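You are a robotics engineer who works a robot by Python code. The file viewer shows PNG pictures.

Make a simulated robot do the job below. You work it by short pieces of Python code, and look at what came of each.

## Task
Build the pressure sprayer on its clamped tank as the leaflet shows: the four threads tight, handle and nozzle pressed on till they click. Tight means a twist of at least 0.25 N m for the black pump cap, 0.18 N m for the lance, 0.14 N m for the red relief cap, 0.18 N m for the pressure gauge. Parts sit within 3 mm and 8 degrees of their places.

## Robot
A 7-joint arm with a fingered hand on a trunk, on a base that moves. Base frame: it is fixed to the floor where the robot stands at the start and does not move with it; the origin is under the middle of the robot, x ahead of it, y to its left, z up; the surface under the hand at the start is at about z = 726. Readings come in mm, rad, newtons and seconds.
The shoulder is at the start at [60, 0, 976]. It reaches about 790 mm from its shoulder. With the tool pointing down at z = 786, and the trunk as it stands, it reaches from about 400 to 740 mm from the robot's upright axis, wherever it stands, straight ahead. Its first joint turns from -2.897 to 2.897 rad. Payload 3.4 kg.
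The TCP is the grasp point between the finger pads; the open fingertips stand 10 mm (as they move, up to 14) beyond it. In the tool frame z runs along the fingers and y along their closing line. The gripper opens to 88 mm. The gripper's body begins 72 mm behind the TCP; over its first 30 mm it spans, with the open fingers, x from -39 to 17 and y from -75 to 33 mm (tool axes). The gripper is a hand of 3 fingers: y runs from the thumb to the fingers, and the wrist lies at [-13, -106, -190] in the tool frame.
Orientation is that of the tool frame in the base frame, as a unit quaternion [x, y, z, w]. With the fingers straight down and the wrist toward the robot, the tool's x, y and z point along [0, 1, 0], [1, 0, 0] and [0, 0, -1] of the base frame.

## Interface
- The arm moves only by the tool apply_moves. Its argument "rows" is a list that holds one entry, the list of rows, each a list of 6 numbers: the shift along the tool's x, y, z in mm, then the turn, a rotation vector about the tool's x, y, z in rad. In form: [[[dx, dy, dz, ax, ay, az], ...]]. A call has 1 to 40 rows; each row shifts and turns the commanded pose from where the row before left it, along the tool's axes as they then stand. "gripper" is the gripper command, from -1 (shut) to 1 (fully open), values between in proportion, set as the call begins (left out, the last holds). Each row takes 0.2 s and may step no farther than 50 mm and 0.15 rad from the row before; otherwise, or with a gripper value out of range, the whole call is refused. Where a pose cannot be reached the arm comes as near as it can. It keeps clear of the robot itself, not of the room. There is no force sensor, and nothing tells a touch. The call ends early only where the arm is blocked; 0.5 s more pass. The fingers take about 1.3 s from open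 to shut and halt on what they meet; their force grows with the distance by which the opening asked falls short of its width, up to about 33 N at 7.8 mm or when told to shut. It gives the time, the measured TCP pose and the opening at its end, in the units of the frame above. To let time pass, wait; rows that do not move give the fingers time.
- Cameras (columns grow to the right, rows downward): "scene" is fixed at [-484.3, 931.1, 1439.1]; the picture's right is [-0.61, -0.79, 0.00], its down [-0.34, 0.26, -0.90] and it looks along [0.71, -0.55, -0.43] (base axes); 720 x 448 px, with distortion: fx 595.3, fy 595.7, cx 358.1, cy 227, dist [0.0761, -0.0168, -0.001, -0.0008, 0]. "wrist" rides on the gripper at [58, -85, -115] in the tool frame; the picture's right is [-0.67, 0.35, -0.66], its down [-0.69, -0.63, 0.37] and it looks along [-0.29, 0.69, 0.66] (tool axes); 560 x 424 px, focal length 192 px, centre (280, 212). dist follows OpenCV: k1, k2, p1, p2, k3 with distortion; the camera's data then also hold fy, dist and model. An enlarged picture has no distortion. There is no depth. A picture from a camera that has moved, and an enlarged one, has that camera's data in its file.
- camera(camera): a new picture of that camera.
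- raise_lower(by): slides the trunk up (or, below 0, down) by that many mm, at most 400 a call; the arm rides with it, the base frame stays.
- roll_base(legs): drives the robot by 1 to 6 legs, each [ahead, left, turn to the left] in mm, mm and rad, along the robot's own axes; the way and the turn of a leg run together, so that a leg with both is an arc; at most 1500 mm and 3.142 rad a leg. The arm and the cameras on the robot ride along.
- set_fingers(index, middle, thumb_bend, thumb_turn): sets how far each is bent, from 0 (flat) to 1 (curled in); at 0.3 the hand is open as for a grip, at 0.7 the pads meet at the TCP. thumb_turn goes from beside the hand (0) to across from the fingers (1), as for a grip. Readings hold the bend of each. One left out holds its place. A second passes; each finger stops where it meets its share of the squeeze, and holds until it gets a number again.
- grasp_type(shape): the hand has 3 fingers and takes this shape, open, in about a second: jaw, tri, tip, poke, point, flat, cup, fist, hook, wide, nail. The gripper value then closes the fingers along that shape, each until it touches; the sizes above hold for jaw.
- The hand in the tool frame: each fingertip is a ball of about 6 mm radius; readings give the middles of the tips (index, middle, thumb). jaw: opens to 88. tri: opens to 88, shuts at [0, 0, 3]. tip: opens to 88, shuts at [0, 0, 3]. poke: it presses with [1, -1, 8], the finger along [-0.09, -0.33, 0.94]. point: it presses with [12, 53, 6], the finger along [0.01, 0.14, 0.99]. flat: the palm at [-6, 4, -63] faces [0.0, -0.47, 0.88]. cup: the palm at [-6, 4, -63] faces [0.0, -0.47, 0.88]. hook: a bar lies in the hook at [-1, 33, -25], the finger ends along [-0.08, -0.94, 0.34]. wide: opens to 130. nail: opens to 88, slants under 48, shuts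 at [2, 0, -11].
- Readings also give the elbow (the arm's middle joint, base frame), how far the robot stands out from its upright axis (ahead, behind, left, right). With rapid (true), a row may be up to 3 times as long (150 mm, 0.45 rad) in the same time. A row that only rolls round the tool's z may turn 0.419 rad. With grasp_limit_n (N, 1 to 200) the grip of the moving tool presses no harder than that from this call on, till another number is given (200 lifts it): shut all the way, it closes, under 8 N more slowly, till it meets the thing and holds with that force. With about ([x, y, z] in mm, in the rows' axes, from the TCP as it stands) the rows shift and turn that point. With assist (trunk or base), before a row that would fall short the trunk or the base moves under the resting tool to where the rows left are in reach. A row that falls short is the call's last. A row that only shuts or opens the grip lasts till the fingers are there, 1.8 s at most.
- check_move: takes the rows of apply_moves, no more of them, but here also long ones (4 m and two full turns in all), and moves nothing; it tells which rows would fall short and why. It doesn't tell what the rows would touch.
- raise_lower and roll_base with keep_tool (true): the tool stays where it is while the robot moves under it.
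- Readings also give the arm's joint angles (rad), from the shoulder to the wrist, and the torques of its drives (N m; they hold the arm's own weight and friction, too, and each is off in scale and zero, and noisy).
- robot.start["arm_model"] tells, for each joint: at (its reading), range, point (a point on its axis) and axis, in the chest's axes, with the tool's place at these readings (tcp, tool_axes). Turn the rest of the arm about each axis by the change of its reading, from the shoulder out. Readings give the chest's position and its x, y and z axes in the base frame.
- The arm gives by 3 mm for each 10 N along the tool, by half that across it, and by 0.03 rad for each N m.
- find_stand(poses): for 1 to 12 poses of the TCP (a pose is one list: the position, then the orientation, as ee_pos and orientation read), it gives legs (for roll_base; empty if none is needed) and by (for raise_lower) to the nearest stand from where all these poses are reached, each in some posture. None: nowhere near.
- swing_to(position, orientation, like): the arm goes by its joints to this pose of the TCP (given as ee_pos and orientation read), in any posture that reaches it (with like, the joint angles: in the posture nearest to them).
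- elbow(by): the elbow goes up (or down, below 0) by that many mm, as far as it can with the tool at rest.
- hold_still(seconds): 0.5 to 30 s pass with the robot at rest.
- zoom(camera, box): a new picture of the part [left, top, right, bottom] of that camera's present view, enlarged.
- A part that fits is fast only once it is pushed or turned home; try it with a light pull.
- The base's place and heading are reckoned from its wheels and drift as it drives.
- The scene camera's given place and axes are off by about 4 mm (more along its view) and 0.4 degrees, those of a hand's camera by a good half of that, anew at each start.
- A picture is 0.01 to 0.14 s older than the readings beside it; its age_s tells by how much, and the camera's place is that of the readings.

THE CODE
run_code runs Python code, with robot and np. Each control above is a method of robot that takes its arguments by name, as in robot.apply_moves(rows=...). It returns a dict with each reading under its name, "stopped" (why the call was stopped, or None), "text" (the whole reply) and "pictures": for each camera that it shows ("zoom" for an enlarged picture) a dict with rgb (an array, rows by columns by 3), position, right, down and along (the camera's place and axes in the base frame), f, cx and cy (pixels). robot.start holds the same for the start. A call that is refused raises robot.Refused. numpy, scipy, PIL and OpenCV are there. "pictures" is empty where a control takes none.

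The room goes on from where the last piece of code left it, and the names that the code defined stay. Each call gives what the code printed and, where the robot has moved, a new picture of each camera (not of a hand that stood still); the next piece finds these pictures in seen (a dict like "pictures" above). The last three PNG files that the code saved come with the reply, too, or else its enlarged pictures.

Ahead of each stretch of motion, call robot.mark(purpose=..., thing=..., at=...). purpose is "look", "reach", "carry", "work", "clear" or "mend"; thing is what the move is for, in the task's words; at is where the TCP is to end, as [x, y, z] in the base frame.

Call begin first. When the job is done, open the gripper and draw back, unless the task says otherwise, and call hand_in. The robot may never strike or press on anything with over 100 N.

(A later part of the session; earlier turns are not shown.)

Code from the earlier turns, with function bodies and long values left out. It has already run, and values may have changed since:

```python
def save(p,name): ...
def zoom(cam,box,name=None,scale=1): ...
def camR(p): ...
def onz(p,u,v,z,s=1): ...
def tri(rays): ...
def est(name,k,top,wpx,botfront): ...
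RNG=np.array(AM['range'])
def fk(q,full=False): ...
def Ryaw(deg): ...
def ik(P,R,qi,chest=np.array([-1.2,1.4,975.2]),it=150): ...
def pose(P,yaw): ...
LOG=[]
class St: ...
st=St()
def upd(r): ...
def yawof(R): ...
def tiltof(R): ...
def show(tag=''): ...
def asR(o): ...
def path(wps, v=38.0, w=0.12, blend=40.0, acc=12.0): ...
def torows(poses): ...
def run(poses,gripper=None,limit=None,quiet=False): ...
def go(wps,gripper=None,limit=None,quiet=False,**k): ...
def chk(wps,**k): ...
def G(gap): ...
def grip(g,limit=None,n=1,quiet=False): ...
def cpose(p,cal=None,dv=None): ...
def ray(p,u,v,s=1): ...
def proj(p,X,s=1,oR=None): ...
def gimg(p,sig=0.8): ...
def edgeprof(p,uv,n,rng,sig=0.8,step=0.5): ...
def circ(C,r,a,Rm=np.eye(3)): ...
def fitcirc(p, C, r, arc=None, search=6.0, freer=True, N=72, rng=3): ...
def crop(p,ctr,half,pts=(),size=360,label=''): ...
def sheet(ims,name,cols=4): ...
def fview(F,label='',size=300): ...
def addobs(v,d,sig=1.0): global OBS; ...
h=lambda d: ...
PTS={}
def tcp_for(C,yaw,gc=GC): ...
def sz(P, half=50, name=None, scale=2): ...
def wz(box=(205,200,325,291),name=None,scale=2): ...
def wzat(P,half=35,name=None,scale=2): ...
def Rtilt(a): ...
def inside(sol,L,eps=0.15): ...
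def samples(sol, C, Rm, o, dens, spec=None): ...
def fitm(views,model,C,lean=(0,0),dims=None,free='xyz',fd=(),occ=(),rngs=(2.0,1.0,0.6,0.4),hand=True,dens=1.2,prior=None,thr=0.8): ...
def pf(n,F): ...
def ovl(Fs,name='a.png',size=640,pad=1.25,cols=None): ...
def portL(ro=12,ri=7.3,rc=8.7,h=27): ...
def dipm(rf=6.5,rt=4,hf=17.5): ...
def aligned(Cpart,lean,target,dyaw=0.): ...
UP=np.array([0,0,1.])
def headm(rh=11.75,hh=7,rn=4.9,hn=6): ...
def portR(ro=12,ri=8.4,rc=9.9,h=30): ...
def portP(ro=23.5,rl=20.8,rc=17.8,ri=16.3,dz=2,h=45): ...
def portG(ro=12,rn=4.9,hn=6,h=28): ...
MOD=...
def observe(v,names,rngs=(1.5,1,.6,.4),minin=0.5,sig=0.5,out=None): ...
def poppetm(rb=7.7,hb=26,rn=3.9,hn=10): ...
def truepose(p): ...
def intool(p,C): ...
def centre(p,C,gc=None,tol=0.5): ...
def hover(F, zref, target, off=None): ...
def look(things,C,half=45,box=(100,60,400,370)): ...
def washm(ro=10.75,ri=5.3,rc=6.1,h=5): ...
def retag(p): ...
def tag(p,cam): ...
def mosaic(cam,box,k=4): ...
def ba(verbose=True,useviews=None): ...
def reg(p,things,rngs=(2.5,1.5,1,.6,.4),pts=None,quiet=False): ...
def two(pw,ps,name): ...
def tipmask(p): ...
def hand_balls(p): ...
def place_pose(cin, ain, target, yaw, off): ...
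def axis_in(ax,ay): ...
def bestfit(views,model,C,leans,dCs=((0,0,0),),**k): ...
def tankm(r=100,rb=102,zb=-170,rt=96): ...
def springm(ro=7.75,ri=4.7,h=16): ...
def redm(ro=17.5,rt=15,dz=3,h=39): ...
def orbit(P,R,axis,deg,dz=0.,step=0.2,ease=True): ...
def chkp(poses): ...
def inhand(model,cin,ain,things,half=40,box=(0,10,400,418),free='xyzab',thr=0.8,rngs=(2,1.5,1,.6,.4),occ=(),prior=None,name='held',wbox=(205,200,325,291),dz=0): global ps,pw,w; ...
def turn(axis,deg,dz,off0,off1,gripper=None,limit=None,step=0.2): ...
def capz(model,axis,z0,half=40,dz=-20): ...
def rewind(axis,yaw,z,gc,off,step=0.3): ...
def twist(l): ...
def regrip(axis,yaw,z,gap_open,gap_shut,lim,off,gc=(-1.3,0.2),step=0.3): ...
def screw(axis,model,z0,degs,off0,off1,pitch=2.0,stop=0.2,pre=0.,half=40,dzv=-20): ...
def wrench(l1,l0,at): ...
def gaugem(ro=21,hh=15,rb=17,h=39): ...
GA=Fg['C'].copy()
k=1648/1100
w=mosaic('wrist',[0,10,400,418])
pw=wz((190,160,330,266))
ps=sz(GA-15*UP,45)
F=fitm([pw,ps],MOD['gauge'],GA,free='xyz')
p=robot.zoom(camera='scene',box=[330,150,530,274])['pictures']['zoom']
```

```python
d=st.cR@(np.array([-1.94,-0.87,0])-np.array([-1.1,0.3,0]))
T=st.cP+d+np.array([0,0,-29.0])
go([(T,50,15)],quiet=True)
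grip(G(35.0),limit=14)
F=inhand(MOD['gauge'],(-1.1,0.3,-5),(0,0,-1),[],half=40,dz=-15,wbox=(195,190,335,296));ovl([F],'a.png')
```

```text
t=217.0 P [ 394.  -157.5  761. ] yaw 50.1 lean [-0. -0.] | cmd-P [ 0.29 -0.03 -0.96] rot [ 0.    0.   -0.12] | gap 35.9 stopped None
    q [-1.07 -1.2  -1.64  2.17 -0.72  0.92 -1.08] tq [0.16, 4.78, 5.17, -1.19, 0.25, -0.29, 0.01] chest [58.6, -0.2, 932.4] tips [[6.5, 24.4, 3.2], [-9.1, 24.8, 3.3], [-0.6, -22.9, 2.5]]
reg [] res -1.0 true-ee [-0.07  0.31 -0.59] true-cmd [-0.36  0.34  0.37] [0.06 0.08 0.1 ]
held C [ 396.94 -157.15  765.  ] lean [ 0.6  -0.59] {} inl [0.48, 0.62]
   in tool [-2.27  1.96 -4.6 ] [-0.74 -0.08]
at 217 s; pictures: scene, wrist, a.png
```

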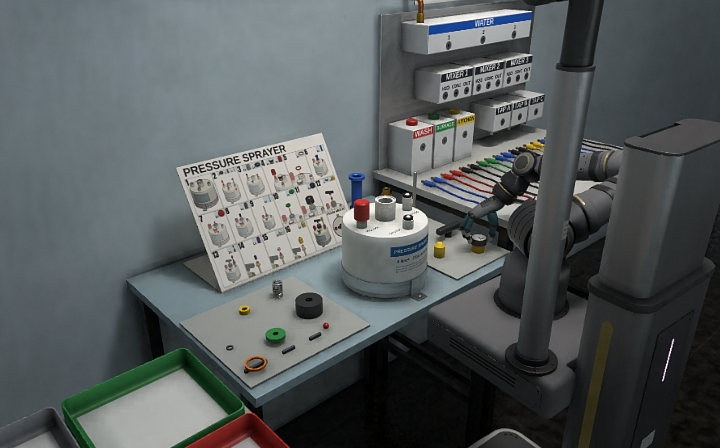

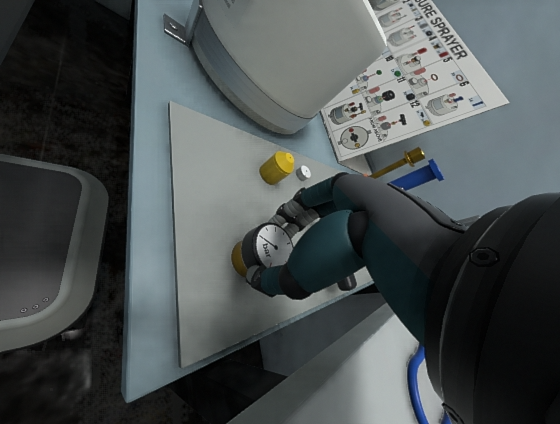

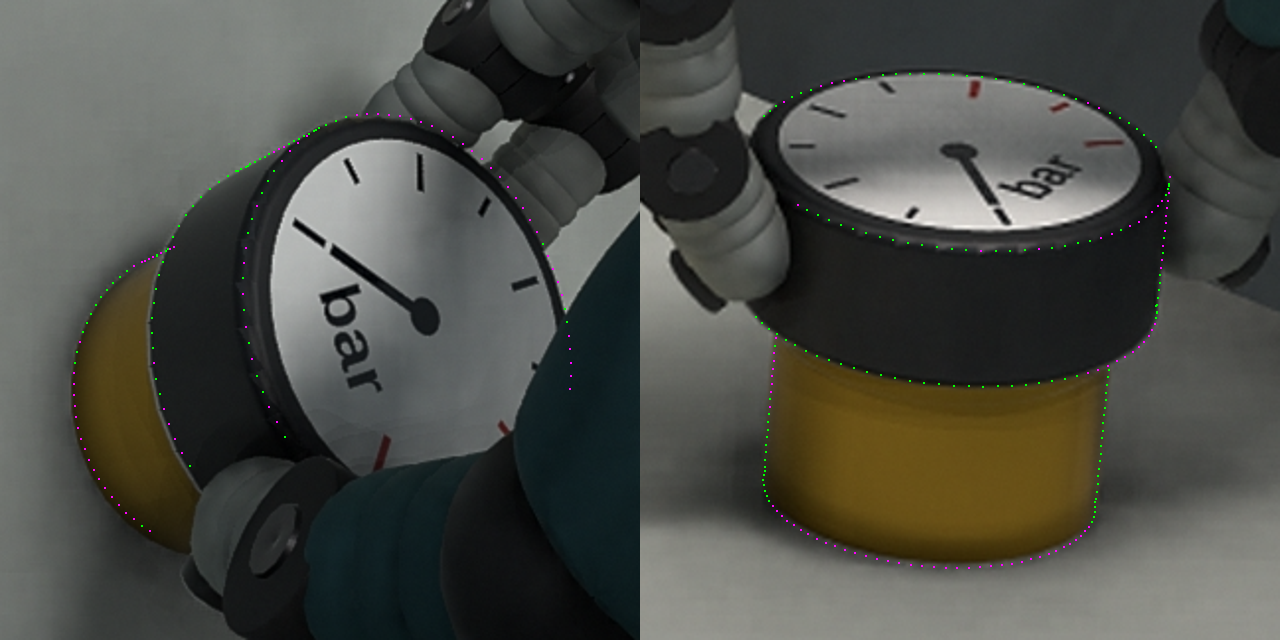

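```python
cin=np.array([-2.0,1.6,-4.9]);ain=np.array([0,0,-1.])
AG=np.array([373.85,114.6])
OFFG=np.array([0.6,0.6,1.0])
H,RH=place_pose(cin,ain,np.r_[AG,909+6+38.3],145,OFFG);print(H)
wps=[(st.cP+[0,0,60],50,25),((400,-120,950),65),((385,40,975),120),(H+[0,0,14],145),(H,145,10)]
chk(wps)
q=st.q.copy();ch=np.array(st.r['chest position'])
for p,r in path(wps)[::2]:
    q,e1,e2=ik(p,r,q,ch);print(p,round(yawof(r)),q,round(e1,1))
```

```text
[373.41 111.44 947.4 ]
22 every row is in reach
fingertips at the last pose, as now bent (base frame): [[351.0, 121.0, 944.0], [360.0, 135.0, 944.0], [393.0, 99.0, 945.0]]
[ 394.29 -157.53  767.5 ] 50 [-1.12 -0.87 -1.77  2.17 -0.29  0.79 -1.41] 0.0
[ 394.43 -156.6   809.96] 50 [-1.04 -0.77 -1.65  2.15 -0.16  0.89 -1.43] 0.0
[ 396.45 -143.35  869.13] 56 [-0.98 -0.68 -1.49  2.07 -0.04  1.07 -1.47] 0.0
[ 399.05 -121.81  934.71] 64 [-0.96 -0.62 -1.34  1.94  0.04  1.29 -1.47] 0.0
[396.95 -87.43 955.09] 76 [-1.05 -0.63 -1.29  1.9   0.05  1.4  -1.52] 0.0
[393.34 -48.98 961.1 ] 89 [-1.18 -0.64 -1.26  1.89  0.04  1.47 -1.58] 0.0
[389.74 -10.52 967.11] 103 [-1.33 -0.64 -1.25  1.87  0.04  1.54 -1.63] 0.0
[386.07  27.92 972.79] 116 [-1.52 -0.64 -1.27  1.84  0.03  1.6  -1.68] 0.0
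[380.79  65.93 970.06] 129 [-1.73 -0.64 -1.32  1.81  0.02  1.64 -1.74] 0.0
[375.24 100.17 963.55] 141 [-1.94 -0.64 -1.39  1.79 -0.    1.67 -1.8 ] 0.0
[373.41 111.44 954.35] 145 [-2.02 -0.65 -1.42  1.79 -0.02  1.66 -1.83] 0.0
at 217 s; pictures: scene, wrist
```

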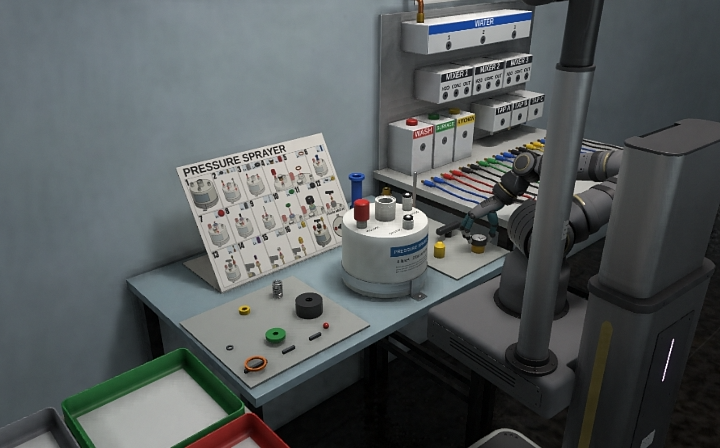

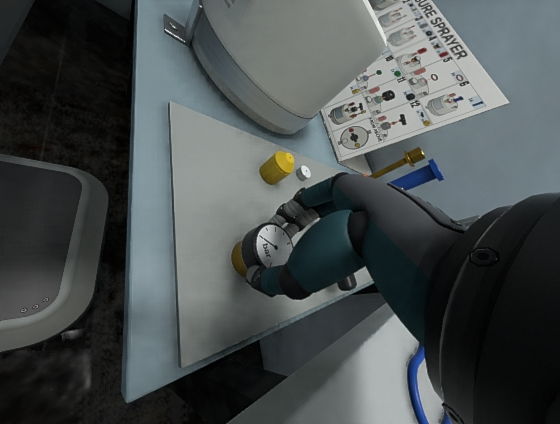

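```python
print(RNG, st.r['elbow'])
pp=path(wps)[3::4]+[(H,RH)]
for deg in (-200,-240,-275):
    chkp(pp+orbit(H-[0,0,14],RH,AG,deg,-1.5,step=0.25,ease=False))
q=st.q.copy()
for p,r in path(wps)+orbit(H-[0,0,14],RH,AG,-275,-1.5,step=0.1,ease=False):
    q,e1,e2=ik(p,r,q,ch)
    if abs(p[2]-H[2]+14)<2: print(round(yawof(r)),q,round(e1,1),(fk(q,True)[2][3]+ch).round())
```

```text
[[-2.86  2.86]
 [-1.47  2.06]
 [-2.57  2.57]
 [ 0.03  2.57]
 [-2.86  2.86]
 [-2.01  2.01]
 [-3.    3.  ]] [32.7, -231.0, 1022.1]
every row is in reach

every row is in reach

every row is in reach

64 [-0.96 -0.62 -1.34  1.94  0.04  1.29 -1.47] 0.0 [  64. -139. 1149.]
139 [-1.96 -0.65 -1.42  1.87 -0.02  1.55 -1.8 ] 0.0 [ 209. -130. 1143.]
134 [-1.89 -0.63 -1.39  1.91  0.02  1.5  -1.75] 0.0 [ 197. -131. 1147.]
128 [-1.8  -0.6  -1.35  1.94  0.06  1.45 -1.71] 0.0 [ 184. -129. 1152.]
122 [-1.71 -0.57 -1.3   1.98  0.1   1.4  -1.67] 0.0 [ 171. -127. 1157.]
116 [-1.62 -0.54 -1.24  2.01  0.14  1.34 -1.63] 0.0 [ 157. -124. 1161.]
111 [-1.51 -0.52 -1.18  2.05  0.17  1.29 -1.59] 0.0 [ 144. -121. 1165.]
105 [-1.41 -0.51 -1.1   2.09  0.2   1.24 -1.54] 0.0 [ 131. -118. 1167.]
99 [-1.31 -0.51 -1.02  2.13  0.22  1.19 -1.48] 0.0 [ 118. -116. 1169.]
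93 [-1.21 -0.52 -0.94  2.16  0.24  1.14 -1.41] 0.0 [ 106. -114. 1169.]
88 [-1.12 -0.52 -0.86  2.2   0.25  1.09 -1.34] 0.0 [  94. -112. 1169.]
82 [-1.03 -0.53 -0.78  2.24  0.25  1.04 -1.26] 0.0 [  82. -109. 1169.]
76 [-0.94 -0.55 -0.69  2.27  0.26  0.99 -1.18] 0.0 [  70. -104. 1169.]
71 [-0.85 -0.56 -0.61  2.31  0.27  0.94 -1.09] 0.0 [  58.  -99. 1168.]
65 [-0.76 -0.57 -0.52  2.34  0.27  0.9  -1.01] 0.0 [  47.  -93. 1168.]
59 [-0.67 -0.59 -0.43  2.37  0.27  0.86 -0.91] 0.0 [  35.  -86. 1167.]
53 [-0.59 -0.6  -0.34  2.4   0.27  0.82 -0.81] 0.0 [  25.  -78. 1165.]
48 [-0.51 -0.62 -0.26  2.42  0.26  0.79 -0.71] 0.0 [  15.  -69. 1164.]
42 [-0.43 -0.64 -0.17  2.44  0.25  0.76 -0.59] 0.0 [   5.  -60. 1162.]
36 [-0.36 -0.66 -0.08  2.45  0.23  0.74 -0.47] 0.0 [  -3.  -50. 1160.]
30 [-0.3  -0.67 -0.    2.47  0.21  0.73 -0.34] 0.0 [ -10.  -41. 1158.]
25 [-0.25 -0.69  0.08  2.47  0.17  0.72 -0.2 ] 0.0 [ -16.  -33. 1156.]
19 [-0.21 -0.7   0.15  2.48  0.12  0.72 -0.04] 0.0 [ -20.  -25. 1154.]
13 [-0.18 -0.71  0.21  2.47  0.07  0.72  0.12] 0.0 [ -23.  -19. 1153.]
8 [-0.15 -0.71  0.27  2.47  0.    0.74  0.28] 0.0 [ -24.  -14. 1152.]
2 [-0.14 -0.7   0.32  2.45 -0.07  0.76  0.45] 0.0 [ -24.  -10. 1153.]
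-4 [-0.13 -0.68  0.36  2.44 -0.13  0.79  0.62] 0.0 [ -21.   -7. 1155.]
-10 [-0.12 -0.66  0.41  2.42 -0.2   0.84  0.78] 0.0 [ -17.   -4. 1157.]
-15 [-0.11 -0.64  0.45  2.4  -0.25  0.88  0.92] 0.0 [ -12.    0. 1160.]
-21 [-0.08 -0.61  0.5   2.37 -0.28  0.93  1.05] 0.0 [  -7.    6. 1163.]
-27 [-0.03 -0.59  0.56  2.34 -0.3   0.99  1.16] 0.0 [  -2.   14. 1165.]
-33 [ 0.03 -0.57  0.63  2.31 -0.3   1.04  1.25] 0.0 [   3.   24. 1167.]
-38 [ 0.12 -0.56  0.72  2.28 -0.28  1.09  1.33] 0.0 [   7.   36. 1167.]
-44 [ 0.23 -0.56  0.81  2.24 -0.25  1.14  1.39] 0.0 [  10.   50. 1166.]
-50 [ 0.35 -0.57  0.9   2.2  -0.21  1.18  1.44] 0.0 [  13.   66. 1164.]
-56 [ 0.46 -0.59  0.99  2.17 -0.17  1.23  1.48] 0.0 [  17.   83. 1160.]
-61 [ 0.57 -0.61  1.07  2.13 -0.12  1.28  1.53] 0.0 [  21.   98. 1156.]
-67 [ 0.67 -0.63  1.14  2.09 -0.08  1.34  1.57] 0.0 [  27.  113. 1151.]
-73 [ 0.76 -0.65  1.2   2.05 -0.05  1.39  1.61] 0.0 [  34.  125. 1147.]
-78 [ 0.85 -0.67  1.25  2.01 -0.01  1.44  1.66] 0.0 [  42.  136. 1143.]
-84 [ 0.93 -0.69  1.29  1.98  0.02  1.5   1.72] 0.0 [  50.  145. 1140.]
-90 [ 1.   -0.7   1.33  1.94  0.05  1.55  1.77] 0.0 [  59.  154. 1137.]
-96 [ 1.07 -0.72  1.36  1.91  0.08  1.61  1.83] 0.0 [  69.  161. 1134.]
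-101 [ 1.13 -0.73  1.39  1.88  0.1   1.66  1.88] 0.0 [  78.  166. 1131.]
-107 [ 1.19 -0.74  1.42  1.84  0.13  1.71  1.94] 0.0 [  88.  171. 1129.]
-113 [ 1.25 -0.74  1.45  1.82  0.16  1.76  2.01] 0.0 [  97.  174. 1128.]
-119 [ 1.31 -0.75  1.47  1.79  0.19  1.81  2.07] 0.0 [ 106.  177. 1126.]
-124 [ 1.36 -0.75  1.49  1.77  0.22  1.85  2.14] 0.0 [ 115.  178. 1125.]
-130 [ 1.41 -0.75  1.51  1.75  0.25  1.89  2.21] 0.0 [ 124.  179. 1124.]
at 217 s; pictures: scene, wrist
```

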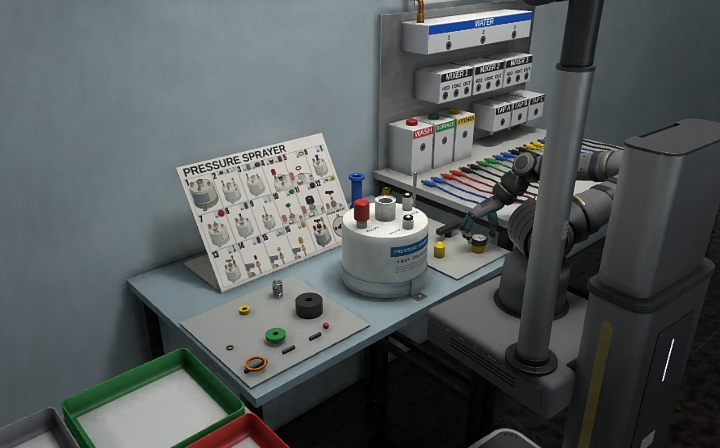

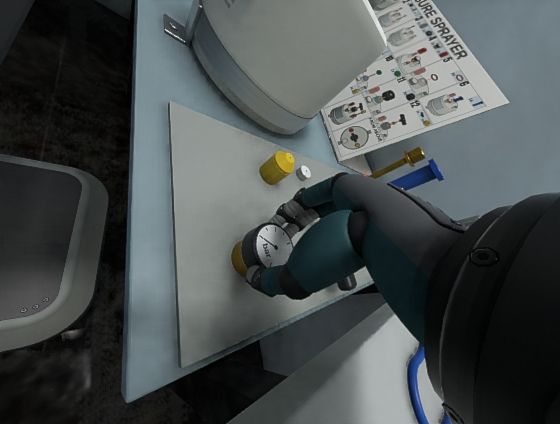

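```python
robot.mark(purpose='carry',thing='pressure gauge',at=(H-[0,0,15]).tolist())
go(wps)
F=inhand(MOD['gauge'],cin,ain,['Ppump','Ered'],half=45,dz=-25,wbox=(185,180,335,294));ovl([F],'a.png');save(w,'b.png')
```

```text
t=222.0 P [373.8 111.1 947.3] yaw 145.3 lean [0.1  0.05] | cmd-P [-0.39  0.34  0.1 ] rot [ 0.05 -0.1  -0.28] | gap 36.2 stopped None
    q [-2.14 -1.02 -1.26  1.8  -0.31  1.71 -1.51] tq [0.44, 4.29, 4.7, -2.5, 0.31, -0.1, 0.01] chest [58.9, 1.2, 929.9] tips [[5.1, 23.7, 3.3], [-7.9, 25.4, 3.8], [-0.4, -24.4, 2.4]]
reg ['Ppump 0.86', 'Ered 0.75'] res 0.3 true-ee [ 0.2   1.06 -0.25] true-cmd [ 0.58  0.72 -0.35] [-0.15  0.1   0.31]
held C [374.93 114.39 951.7 ] lean [0.23 1.94] {} inl [0.64, 0.56]
   in tool [-2.35  0.5  -4.66] [-1.55  0.91]
at 222 s; pictures: scene, wrist, a.png, b.png
```

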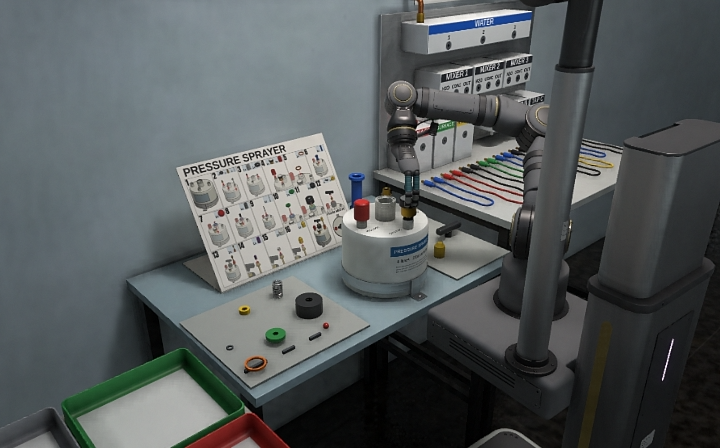

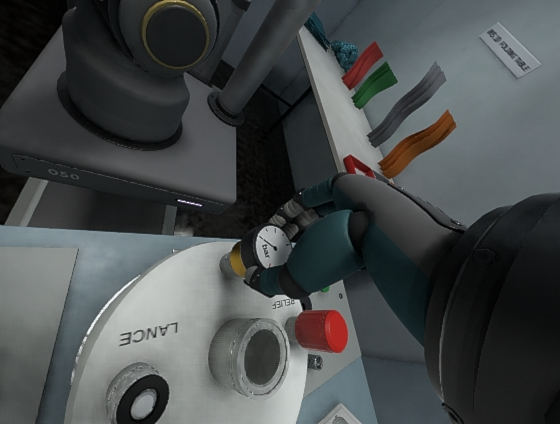

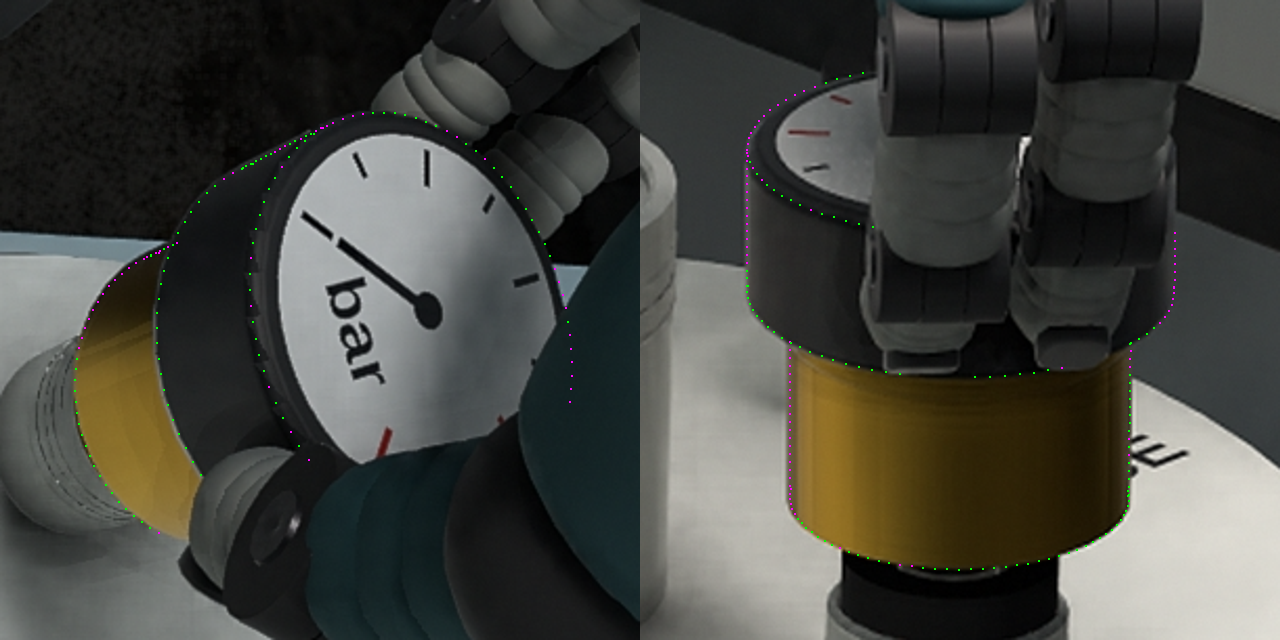

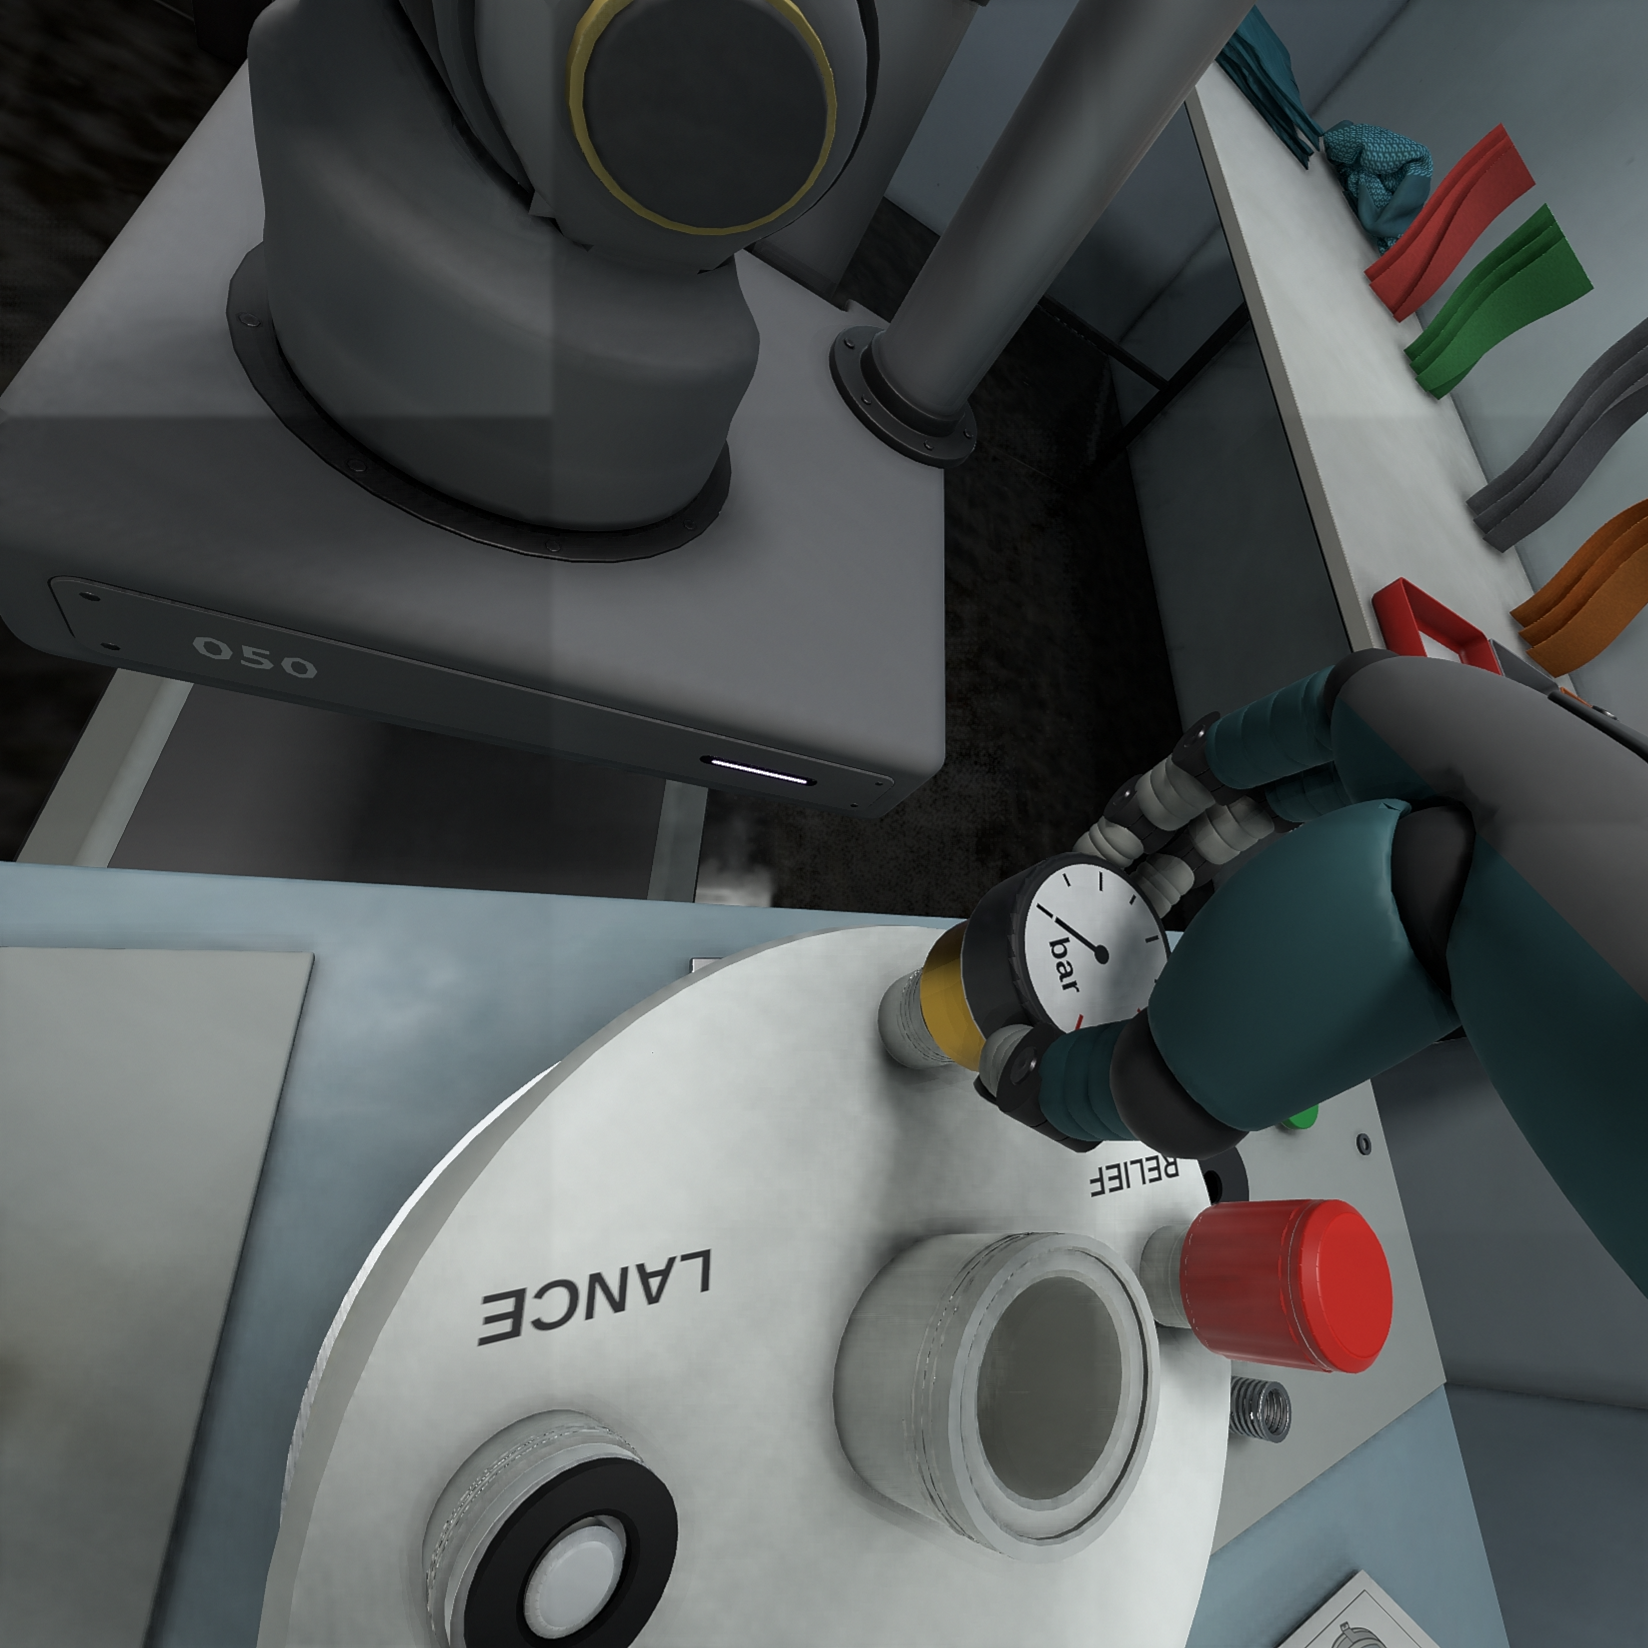

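```python
P1,R1=hover(F,-38.3,np.r_[AG+[0.1,0.2],911.5]);P2=P1-[0,0,7.5]
go([(P1,R1,4),(P2,R1,4)],blend=1)
F=inhand(MOD['gauge'],F['cin'],F['ain'],['Ppump','Ered'],half=45,dz=-25,wbox=(185,180,335,294))
Fp=fitm([pw,ps],[(0,12,-22,0,'tsb')],np.r_[AG,902],free='xy',occ=[(MOD['gauge'],F['C'],F['lean'])]);pf('port',Fp)
print('bottom',F['C']-38.3*F['R'][:,2]);ovl([F,Fp],'a.png')
```

```text
t=223.3 P [373.9 112.  938.2] yaw 145.0 lean [-0.33 -1.85] | cmd-P [-1.45  0.   -0.31] rot [ 0.09  0.1  -0.02] | gap 36.2 stopped None
    q [-2.12 -1.05 -1.26  1.83 -0.32  1.67 -1.54] tq [0.55, 4.38, 4.76, -2.5, 0.34, -0.12, -0.01] chest [58.9, 1.2, 929.9] tips [[5.1, 23.7, 3.3], [-7.9, 25.4, 3.8], [1.5, -23.6, 1.5]]
reg ['Ppump 0.83', 'Ered 0.77'] res 0.5 true-ee [-0.45  0.55 -0.27] true-cmd [1.   0.55 0.04] [-0.04  0.01  0.31]
held C [374.45 114.71 942.54] lean [-0.02  0.05] {} inl [0.68, 0.72]
   in tool [-2.48  0.48 -4.53] [-1.72  0.95]
port C [373.83 114.99 902.  ] lean [0. 0.] {} inl [0.91, 0.65]
bottom [374.46 114.68 904.24]
at 223 s; pictures: scene, wrist, a.png
```

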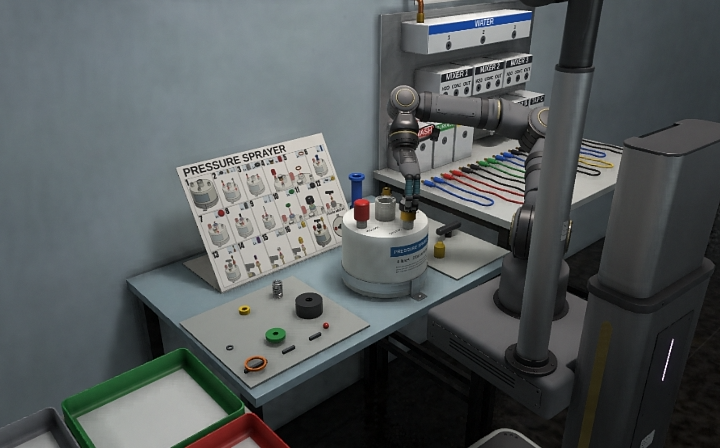

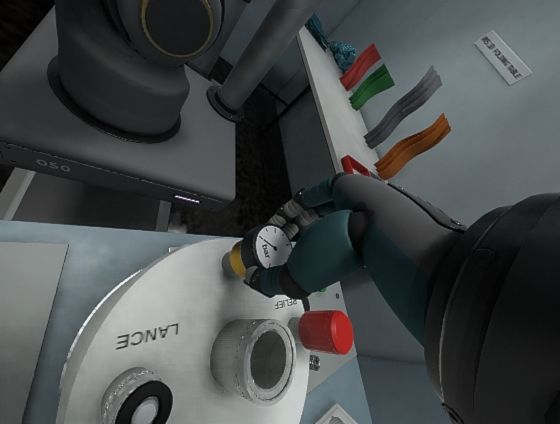

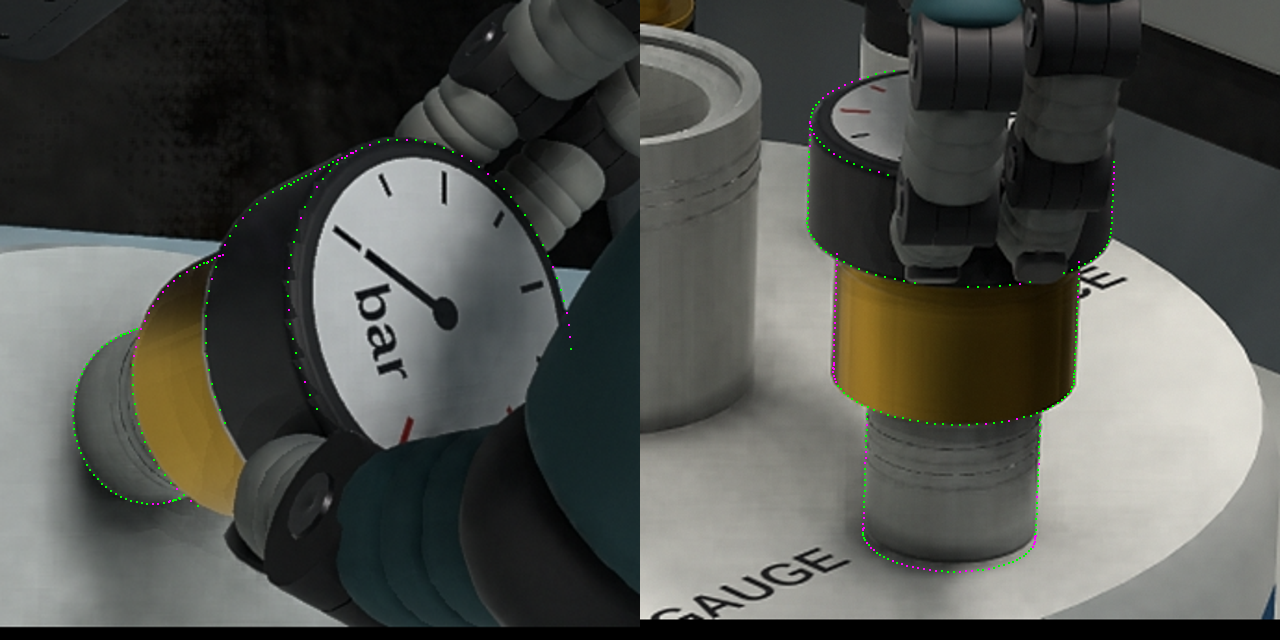

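```python
AG=np.array([373.85,114.8])
l0=LOG[-1]
P1=st.cP+[-0.55,0.15,-1.0]
go([(P1,st.cR,3),(P1-[0,0,7.0],st.cR,3)],blend=0.5)
print(wrench(LOG[-1],l0,st.P))
F=inhand(MOD['gauge'],F['cin']+[0,0,-1],F['ain'],['Ppump','Ered'],half=45,dz=-25,wbox=(185,180,335,294));ovl([F],'a.png')
```

```text
t=224.3 P [373.7 113.2 929.7] yaw 145.0 lean [-0.23 -1.8 ] | cmd-P [-1.8  -1.05  0.19] rot [ 0.14 -0.01 -0.03] | gap 36.2 stopped None
    q [-2.11 -1.06 -1.27  1.85 -0.33  1.65 -1.54] tq [-0.46, 4.57, 5.08, -2.47, 0.53, -0.32, 0.0] chest [59.0, 1.0, 929.8] tips [[5.1, 23.7, 3.3], [-7.9, 25.4, 3.8], [1.7, -23.6, 3.5]]
(array([ 1.62,  3.45,  0.98, -0.47,  0.29,  0.29]), array([1.73, 1.03, 0.96, 0.22, 0.31, 0.19]))
reg ['Ppump 0.86', 'Ered 0.77'] res 0.4 true-ee [-0.43 -0.37 -0.4 ] true-cmd [ 1.37  0.68 -0.59] [-0.07 -0.02  0.28]
held C [374.1  114.67 933.92] lean [-0.27  0.7 ] {} inl [0.62, 0.73]
   in tool [-2.12  0.44 -4.56] [-2.1   1.49]
at 224 s; pictures: scene, wrist, a.png
```

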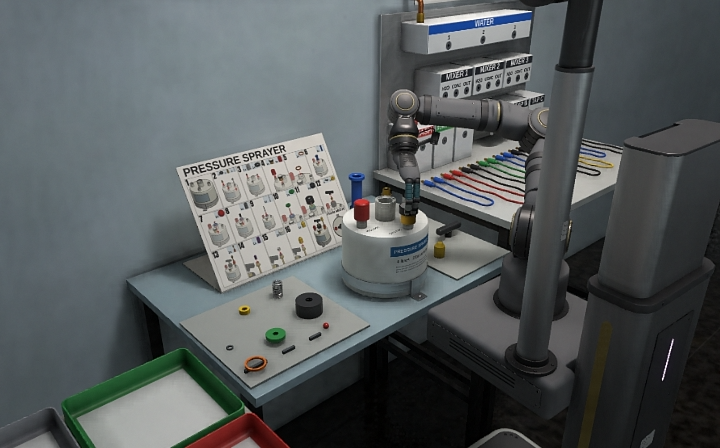

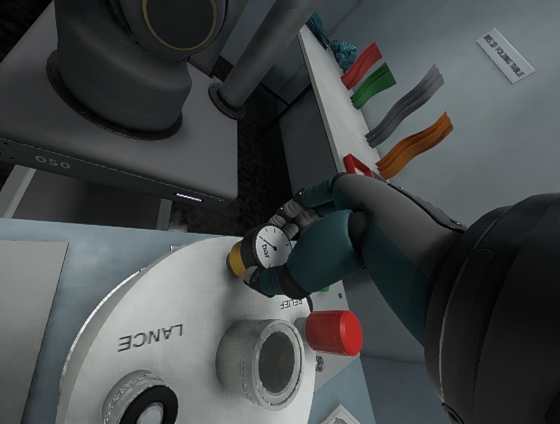

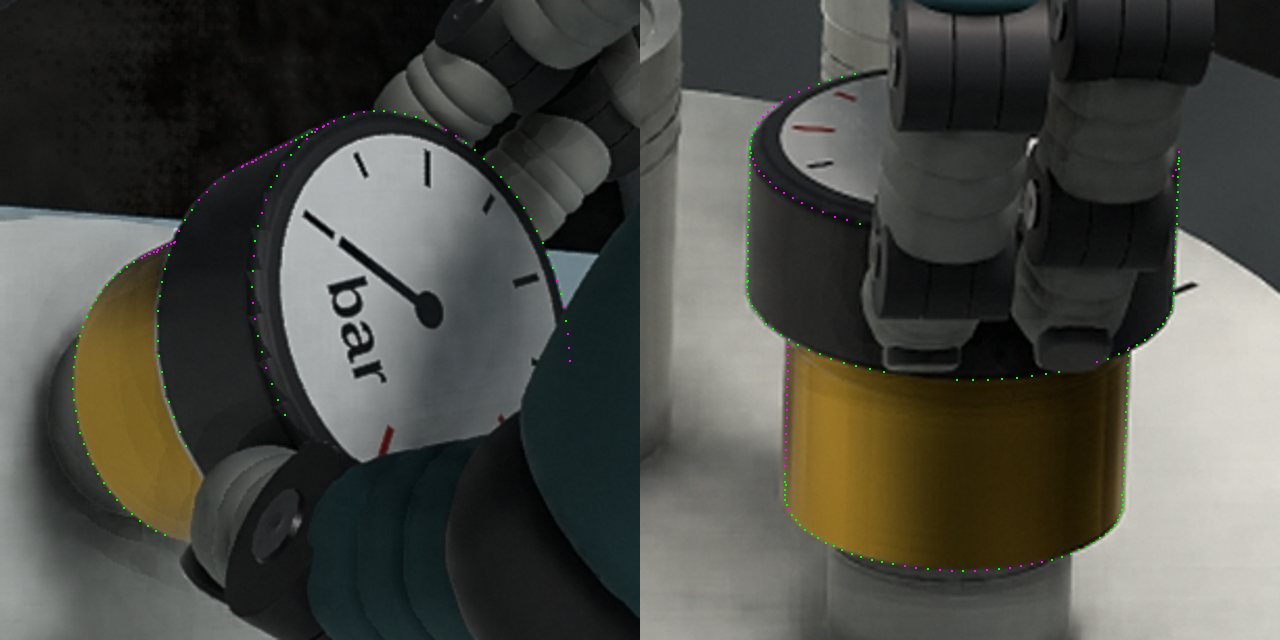

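```python
l0=LOG[-1]
go([(st.cP-[0,0,3.5],st.cR,2)])
print(wrench(LOG[-1],l0,st.P))
F=inhand(MOD['gauge'],F['cin']+[0,0,-0.5],F['ain'],['Ppump','Ered'],half=45,dz=-25,wbox=(185,180,335,294));ovl([F],'a.png')
```

```text
t=225.4 P [373.4 111.5 927.6] yaw 145.0 lean [-0.33 -1.85] | cmd-P [-1.5   0.65 -1.21] rot [ 0.09  0.1  -0.02] | gap 36.2 stopped None
    q [-2.11 -1.06 -1.28  1.86 -0.33  1.65 -1.55] tq [-0.15, 4.68, 3.62, -1.2, 0.08, -0.21, -0.01] chest [58.7, 0.9, 929.9] tips [[5.1, 23.7, 3.3], [-10.3, 24.6, 2.9], [-0.2, -24.5, 3.5]]
(array([-2.07, -1.1 , -6.  ,  0.21, -0.17, -0.16]), array([1.73, 1.03, 0.96, 0.22, 0.31, 0.19]))
reg ['Ppump 0.83', 'Ered 0.80'] res 0.2 true-ee [-0.52  1.21  0.18] true-cmd [0.98 0.56 1.39] [-0.07 -0.09  0.31]
held C [374.33 114.61 933.98] lean [-0.2   0.54] {} inl [0.62, 0.78]
   in tool [-2.58 -0.02 -6.12] [-2.05  1.28]
at 225 s; pictures: scene, wrist, a.png
```

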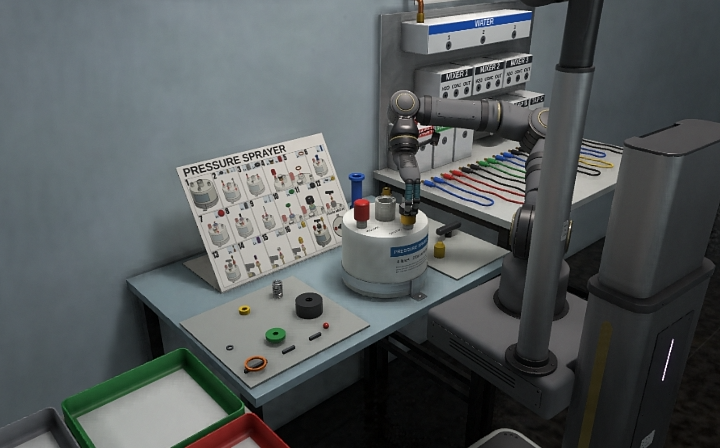

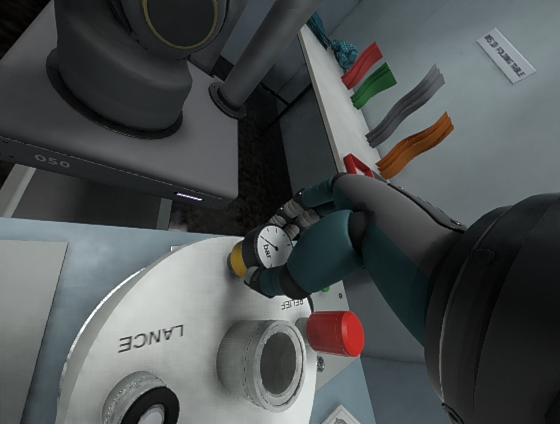

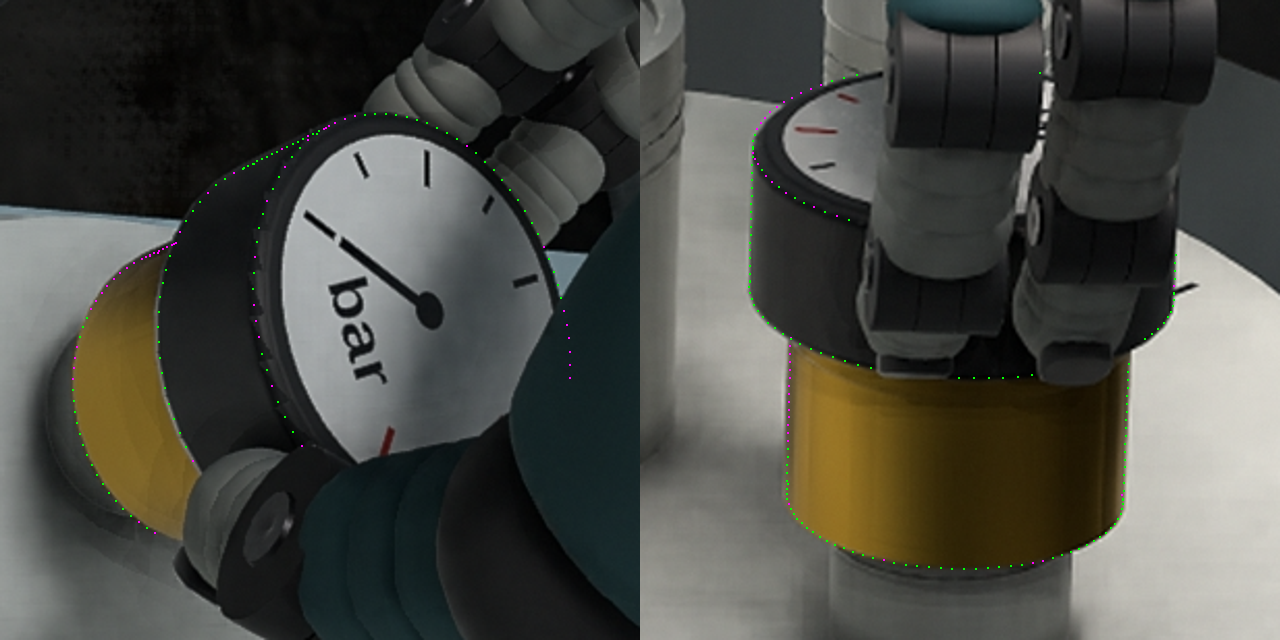

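```python
AG=np.array([374.1,114.7])
robot.mark(purpose='work',thing='pressure gauge',at=[374,114.7,925])
zg=screw(AG,MOD['gauge'],933.97,[275],(1.0,0.6),(0.7,0.6),pre=-1.0,half=45)
```

```text
t=231.4 P [376.5 113.7 926.2] yaw -129.8 lean [ 2.16 -0.42] | cmd-P [-1.26 -0.97 -0.34] rot [-0.02 -0.25 -0.23] | gap 37.2 stopped None
    q [-0.22  0.17  0.38  1.74 -0.21  1.9   2.86] tq [0.13, -4.25, 0.13, -4.75, -0.21, 0.47, -0.02] chest [58.0, 1.3, 930.0] tips [[5.1, 23.7, 3.3], [-10.3, 24.6, 2.9], [-0.2, -23.6, 1.2]]
   turned 275 twist -0.07 z 932.40 (0.62) drop 1.57
at 231 s; pictures: scene, wrist, a.png
```

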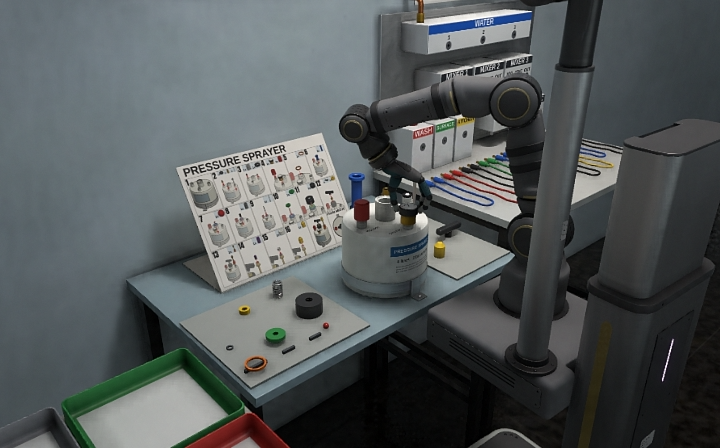

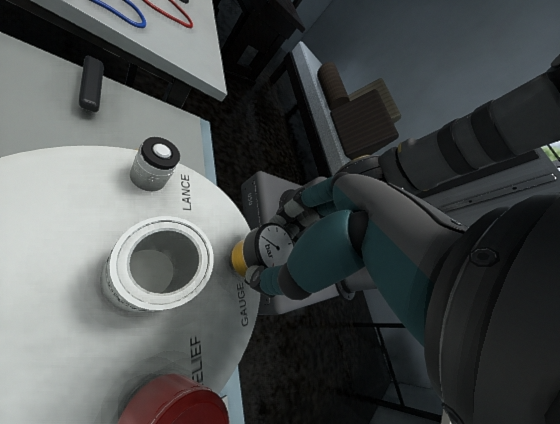

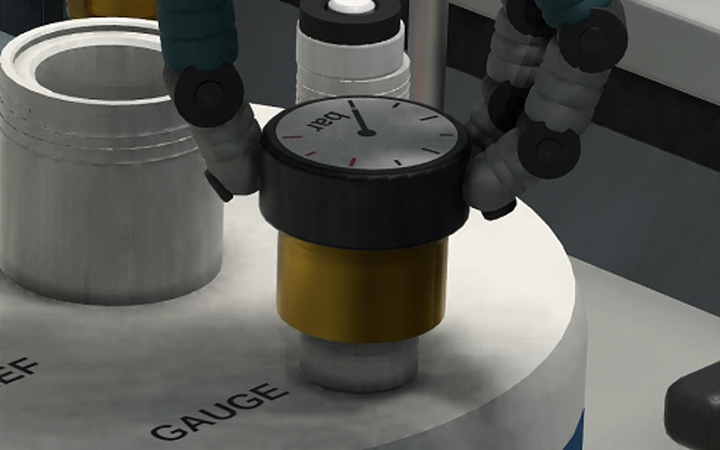

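```python
ps_=rewind(AG,145,927.2,np.array((-1.3,0.4)),(1.0,0.6,-0.2));chkp(ps_)
regrip(AG,145,927.2,50,35,14,(1.0,0.6,-0.2),gc=(-1.3,0.4))
zg=screw(AG,MOD['gauge'],zg,[140,135],(1.0,0.6),(0.7,0.6),pre=0.5,half=45)
```

```text
every row is in reach

 t=238.3 P [373.9 115.1 927.3] yaw 145.0 lean [ 0.31 -0.1 ] | cmd-P [-1.22 -2.29  0.1 ] rot [-0.1  -0.31 -0.03] | gap 36.3 stopped None
    q [-2.15 -1.07 -1.28  1.84 -0.36  1.67 -1.51] tq [-0.04, 4.87, 5.1, -2.92, 0.42, -0.12, 0.0] chest [58.9, 1.4, 931.5] tips [[5.5, 23.9, 3.1], [-9.1, 24.3, 3.1], [0.0, -24.3, 2.3]]
 t=241.9 P [373.6 115.1 927.8] yaw 4.9 lean [0.07 0.25] | cmd-P [-0.86  0.26 -1.68] rot [ 0.25 -0.07  0.06] | gap 36.4 stopped None
    q [-0.6  -0.65 -0.03  2.47 -0.43  0.79  0.7 ] tq [0.35, 0.44, 0.39, -6.28, -0.12, -0.69, 0.08] chest [57.9, 1.1, 931.1] tips [[6.6, 23.8, 3.1], [-9.1, 24.3, 3.1], [-0.2, -24.9, 2.3]]
   turned 140 twist 0.01 z 931.78 (0.67) drop 0.62
 t=245.3 P [376.3 113.1 926. ] yaw -130.2 lean [0.48 0.31] | cmd-P [-1.65  0.47 -0.63] rot [ 0.31 -0.48  0.24] | gap 36.8 stopped None
    q [-0.19  0.16  0.41  1.75 -0.22  1.88  2.89] tq [-0.39, -3.95, 0.16, -5.81, -0.15, -0.2, 0.04] chest [58.1, 1.4, 931.1] tips [[4.9, 25.5, 2.7], [-9.0, 24.5, 3.5], [-0.3, -23.4, 1.7]]
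   turned 275 twist 0.02 z 931.00 (0.67) drop 0.78
at 245 s; pictures: scene, wrist, a.png
```

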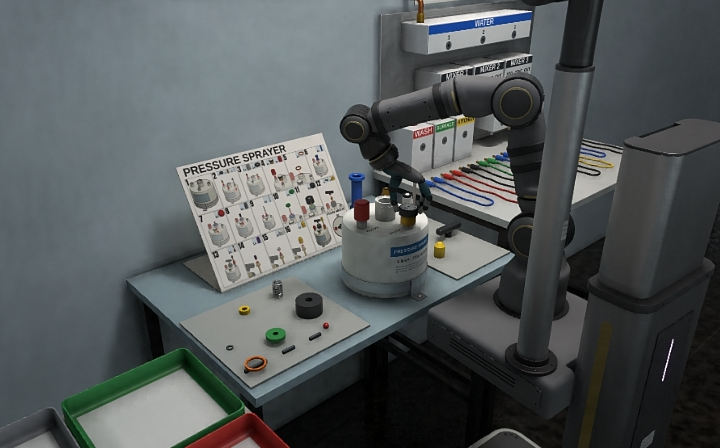

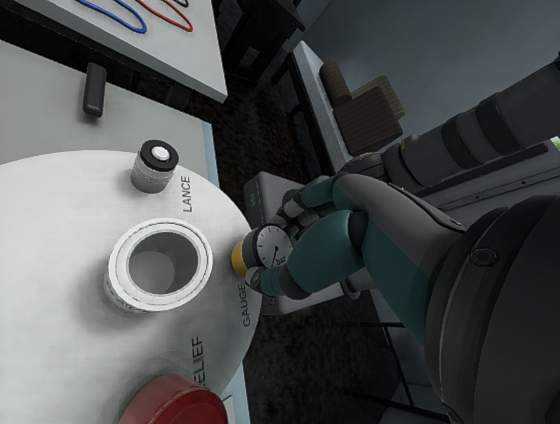

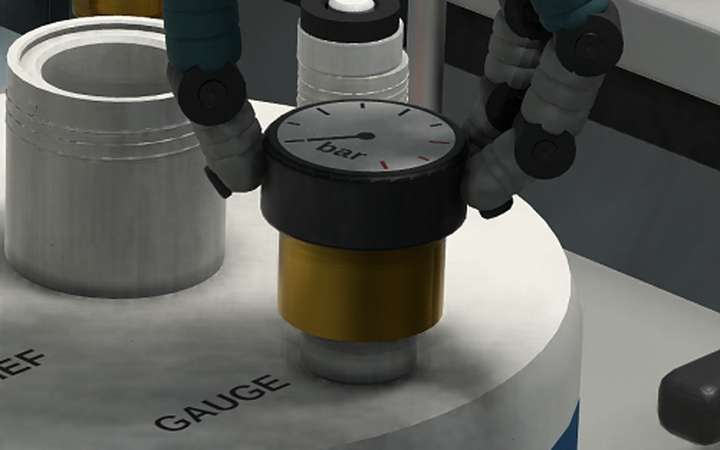

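```python
regrip(AG,145,zg-5.2,50,35,14,(1.0,1.0,-0.2),gc=(-1.3,0.4))
zg=screw(AG,MOD['gauge'],zg,[100,90,85],(1.0,1.0),(0.9,0.5),pre=0.5,half=45)
```

```text
t=252.1 P [374.  112.6 926. ] yaw 145.1 lean [ 0.31 -0.1 ] | cmd-P [-1.32 -0.19 -0.  ] rot [-0.1  -0.31 -0.13] | gap 35.7 stopped None
    q [-2.14 -1.07 -1.28  1.85 -0.36  1.67 -1.51] tq [0.36, 4.75, 4.9, -3.28, 0.2, 0.13, 0.0] chest [57.8, 0.6, 932.3] tips [[6.2, 25.3, 2.9], [-9.7, 25.6, 3.1], [0.3, -22.6, 2.7]]
 t=255.0 P [373.9 113.6 925.5] yaw 45.1 lean [ 0.21 -0.09] | cmd-P [-1.97  0.92 -0.56] rot [-0.09 -0.21 -0.08] | gap 35.2 stopped None
    q [-1.05 -0.78 -0.61  2.43 -0.3   0.77 -0.18] tq [0.34, 1.33, 1.91, -5.86, 0.04, -0.94, 0.04] chest [58.1, 0.5, 930.0] tips [[4.1, 24.4, 3.5], [-8.9, 24.1, 4.1], [0.0, -25.6, 2.8]]
   turned 100 twist 0.02 z 930.48 (0.69) drop 0.52
 t=257.9 P [375.8 115.9 924.3] yaw -45.0 lean [0.06 0.15] | cmd-P [-1.99 -0.65  0.14] rot [ 0.15 -0.06 -0.03] | gap 36.3 stopped None
    q [-0.24 -0.38  0.47  2.25 -0.51  1.21  1.65] tq [0.58, -0.72, -0.86, -6.21, -0.42, -0.75, 0.09] chest [57.9, 0.7, 930.3] tips [[4.5, 24.0, 2.8], [-9.2, 23.8, 4.3], [-1.1, -24.8, 2.6]]
   turned 190 twist -0.05 z 930.01 (0.74) drop 0.47
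 t=260.6 P [377.  112.5 924.1] yaw -130.0 lean [ 0.28 -0.23] | cmd-P [-2.55  1.17 -0.13] rot [-0.23 -0.28 -0.01] | gap 36.1 stopped None
    q [-0.09  0.17  0.52  1.76 -0.23  1.87  2.9 ] tq [-0.2, -4.17, 0.72, -5.48, 0.12, -0.02, 0.01] chest [58.5, 0.7, 930.2] tips [[4.5, 24.0, 2.8], [-9.7, 24.4, 3.5], [-1.8, -23.2, 1.5]]
   turned 275 twist 0.03 z 929.53 (0.68) drop 0.48
at 261 s; pictures: scene, wrist, a.png
```

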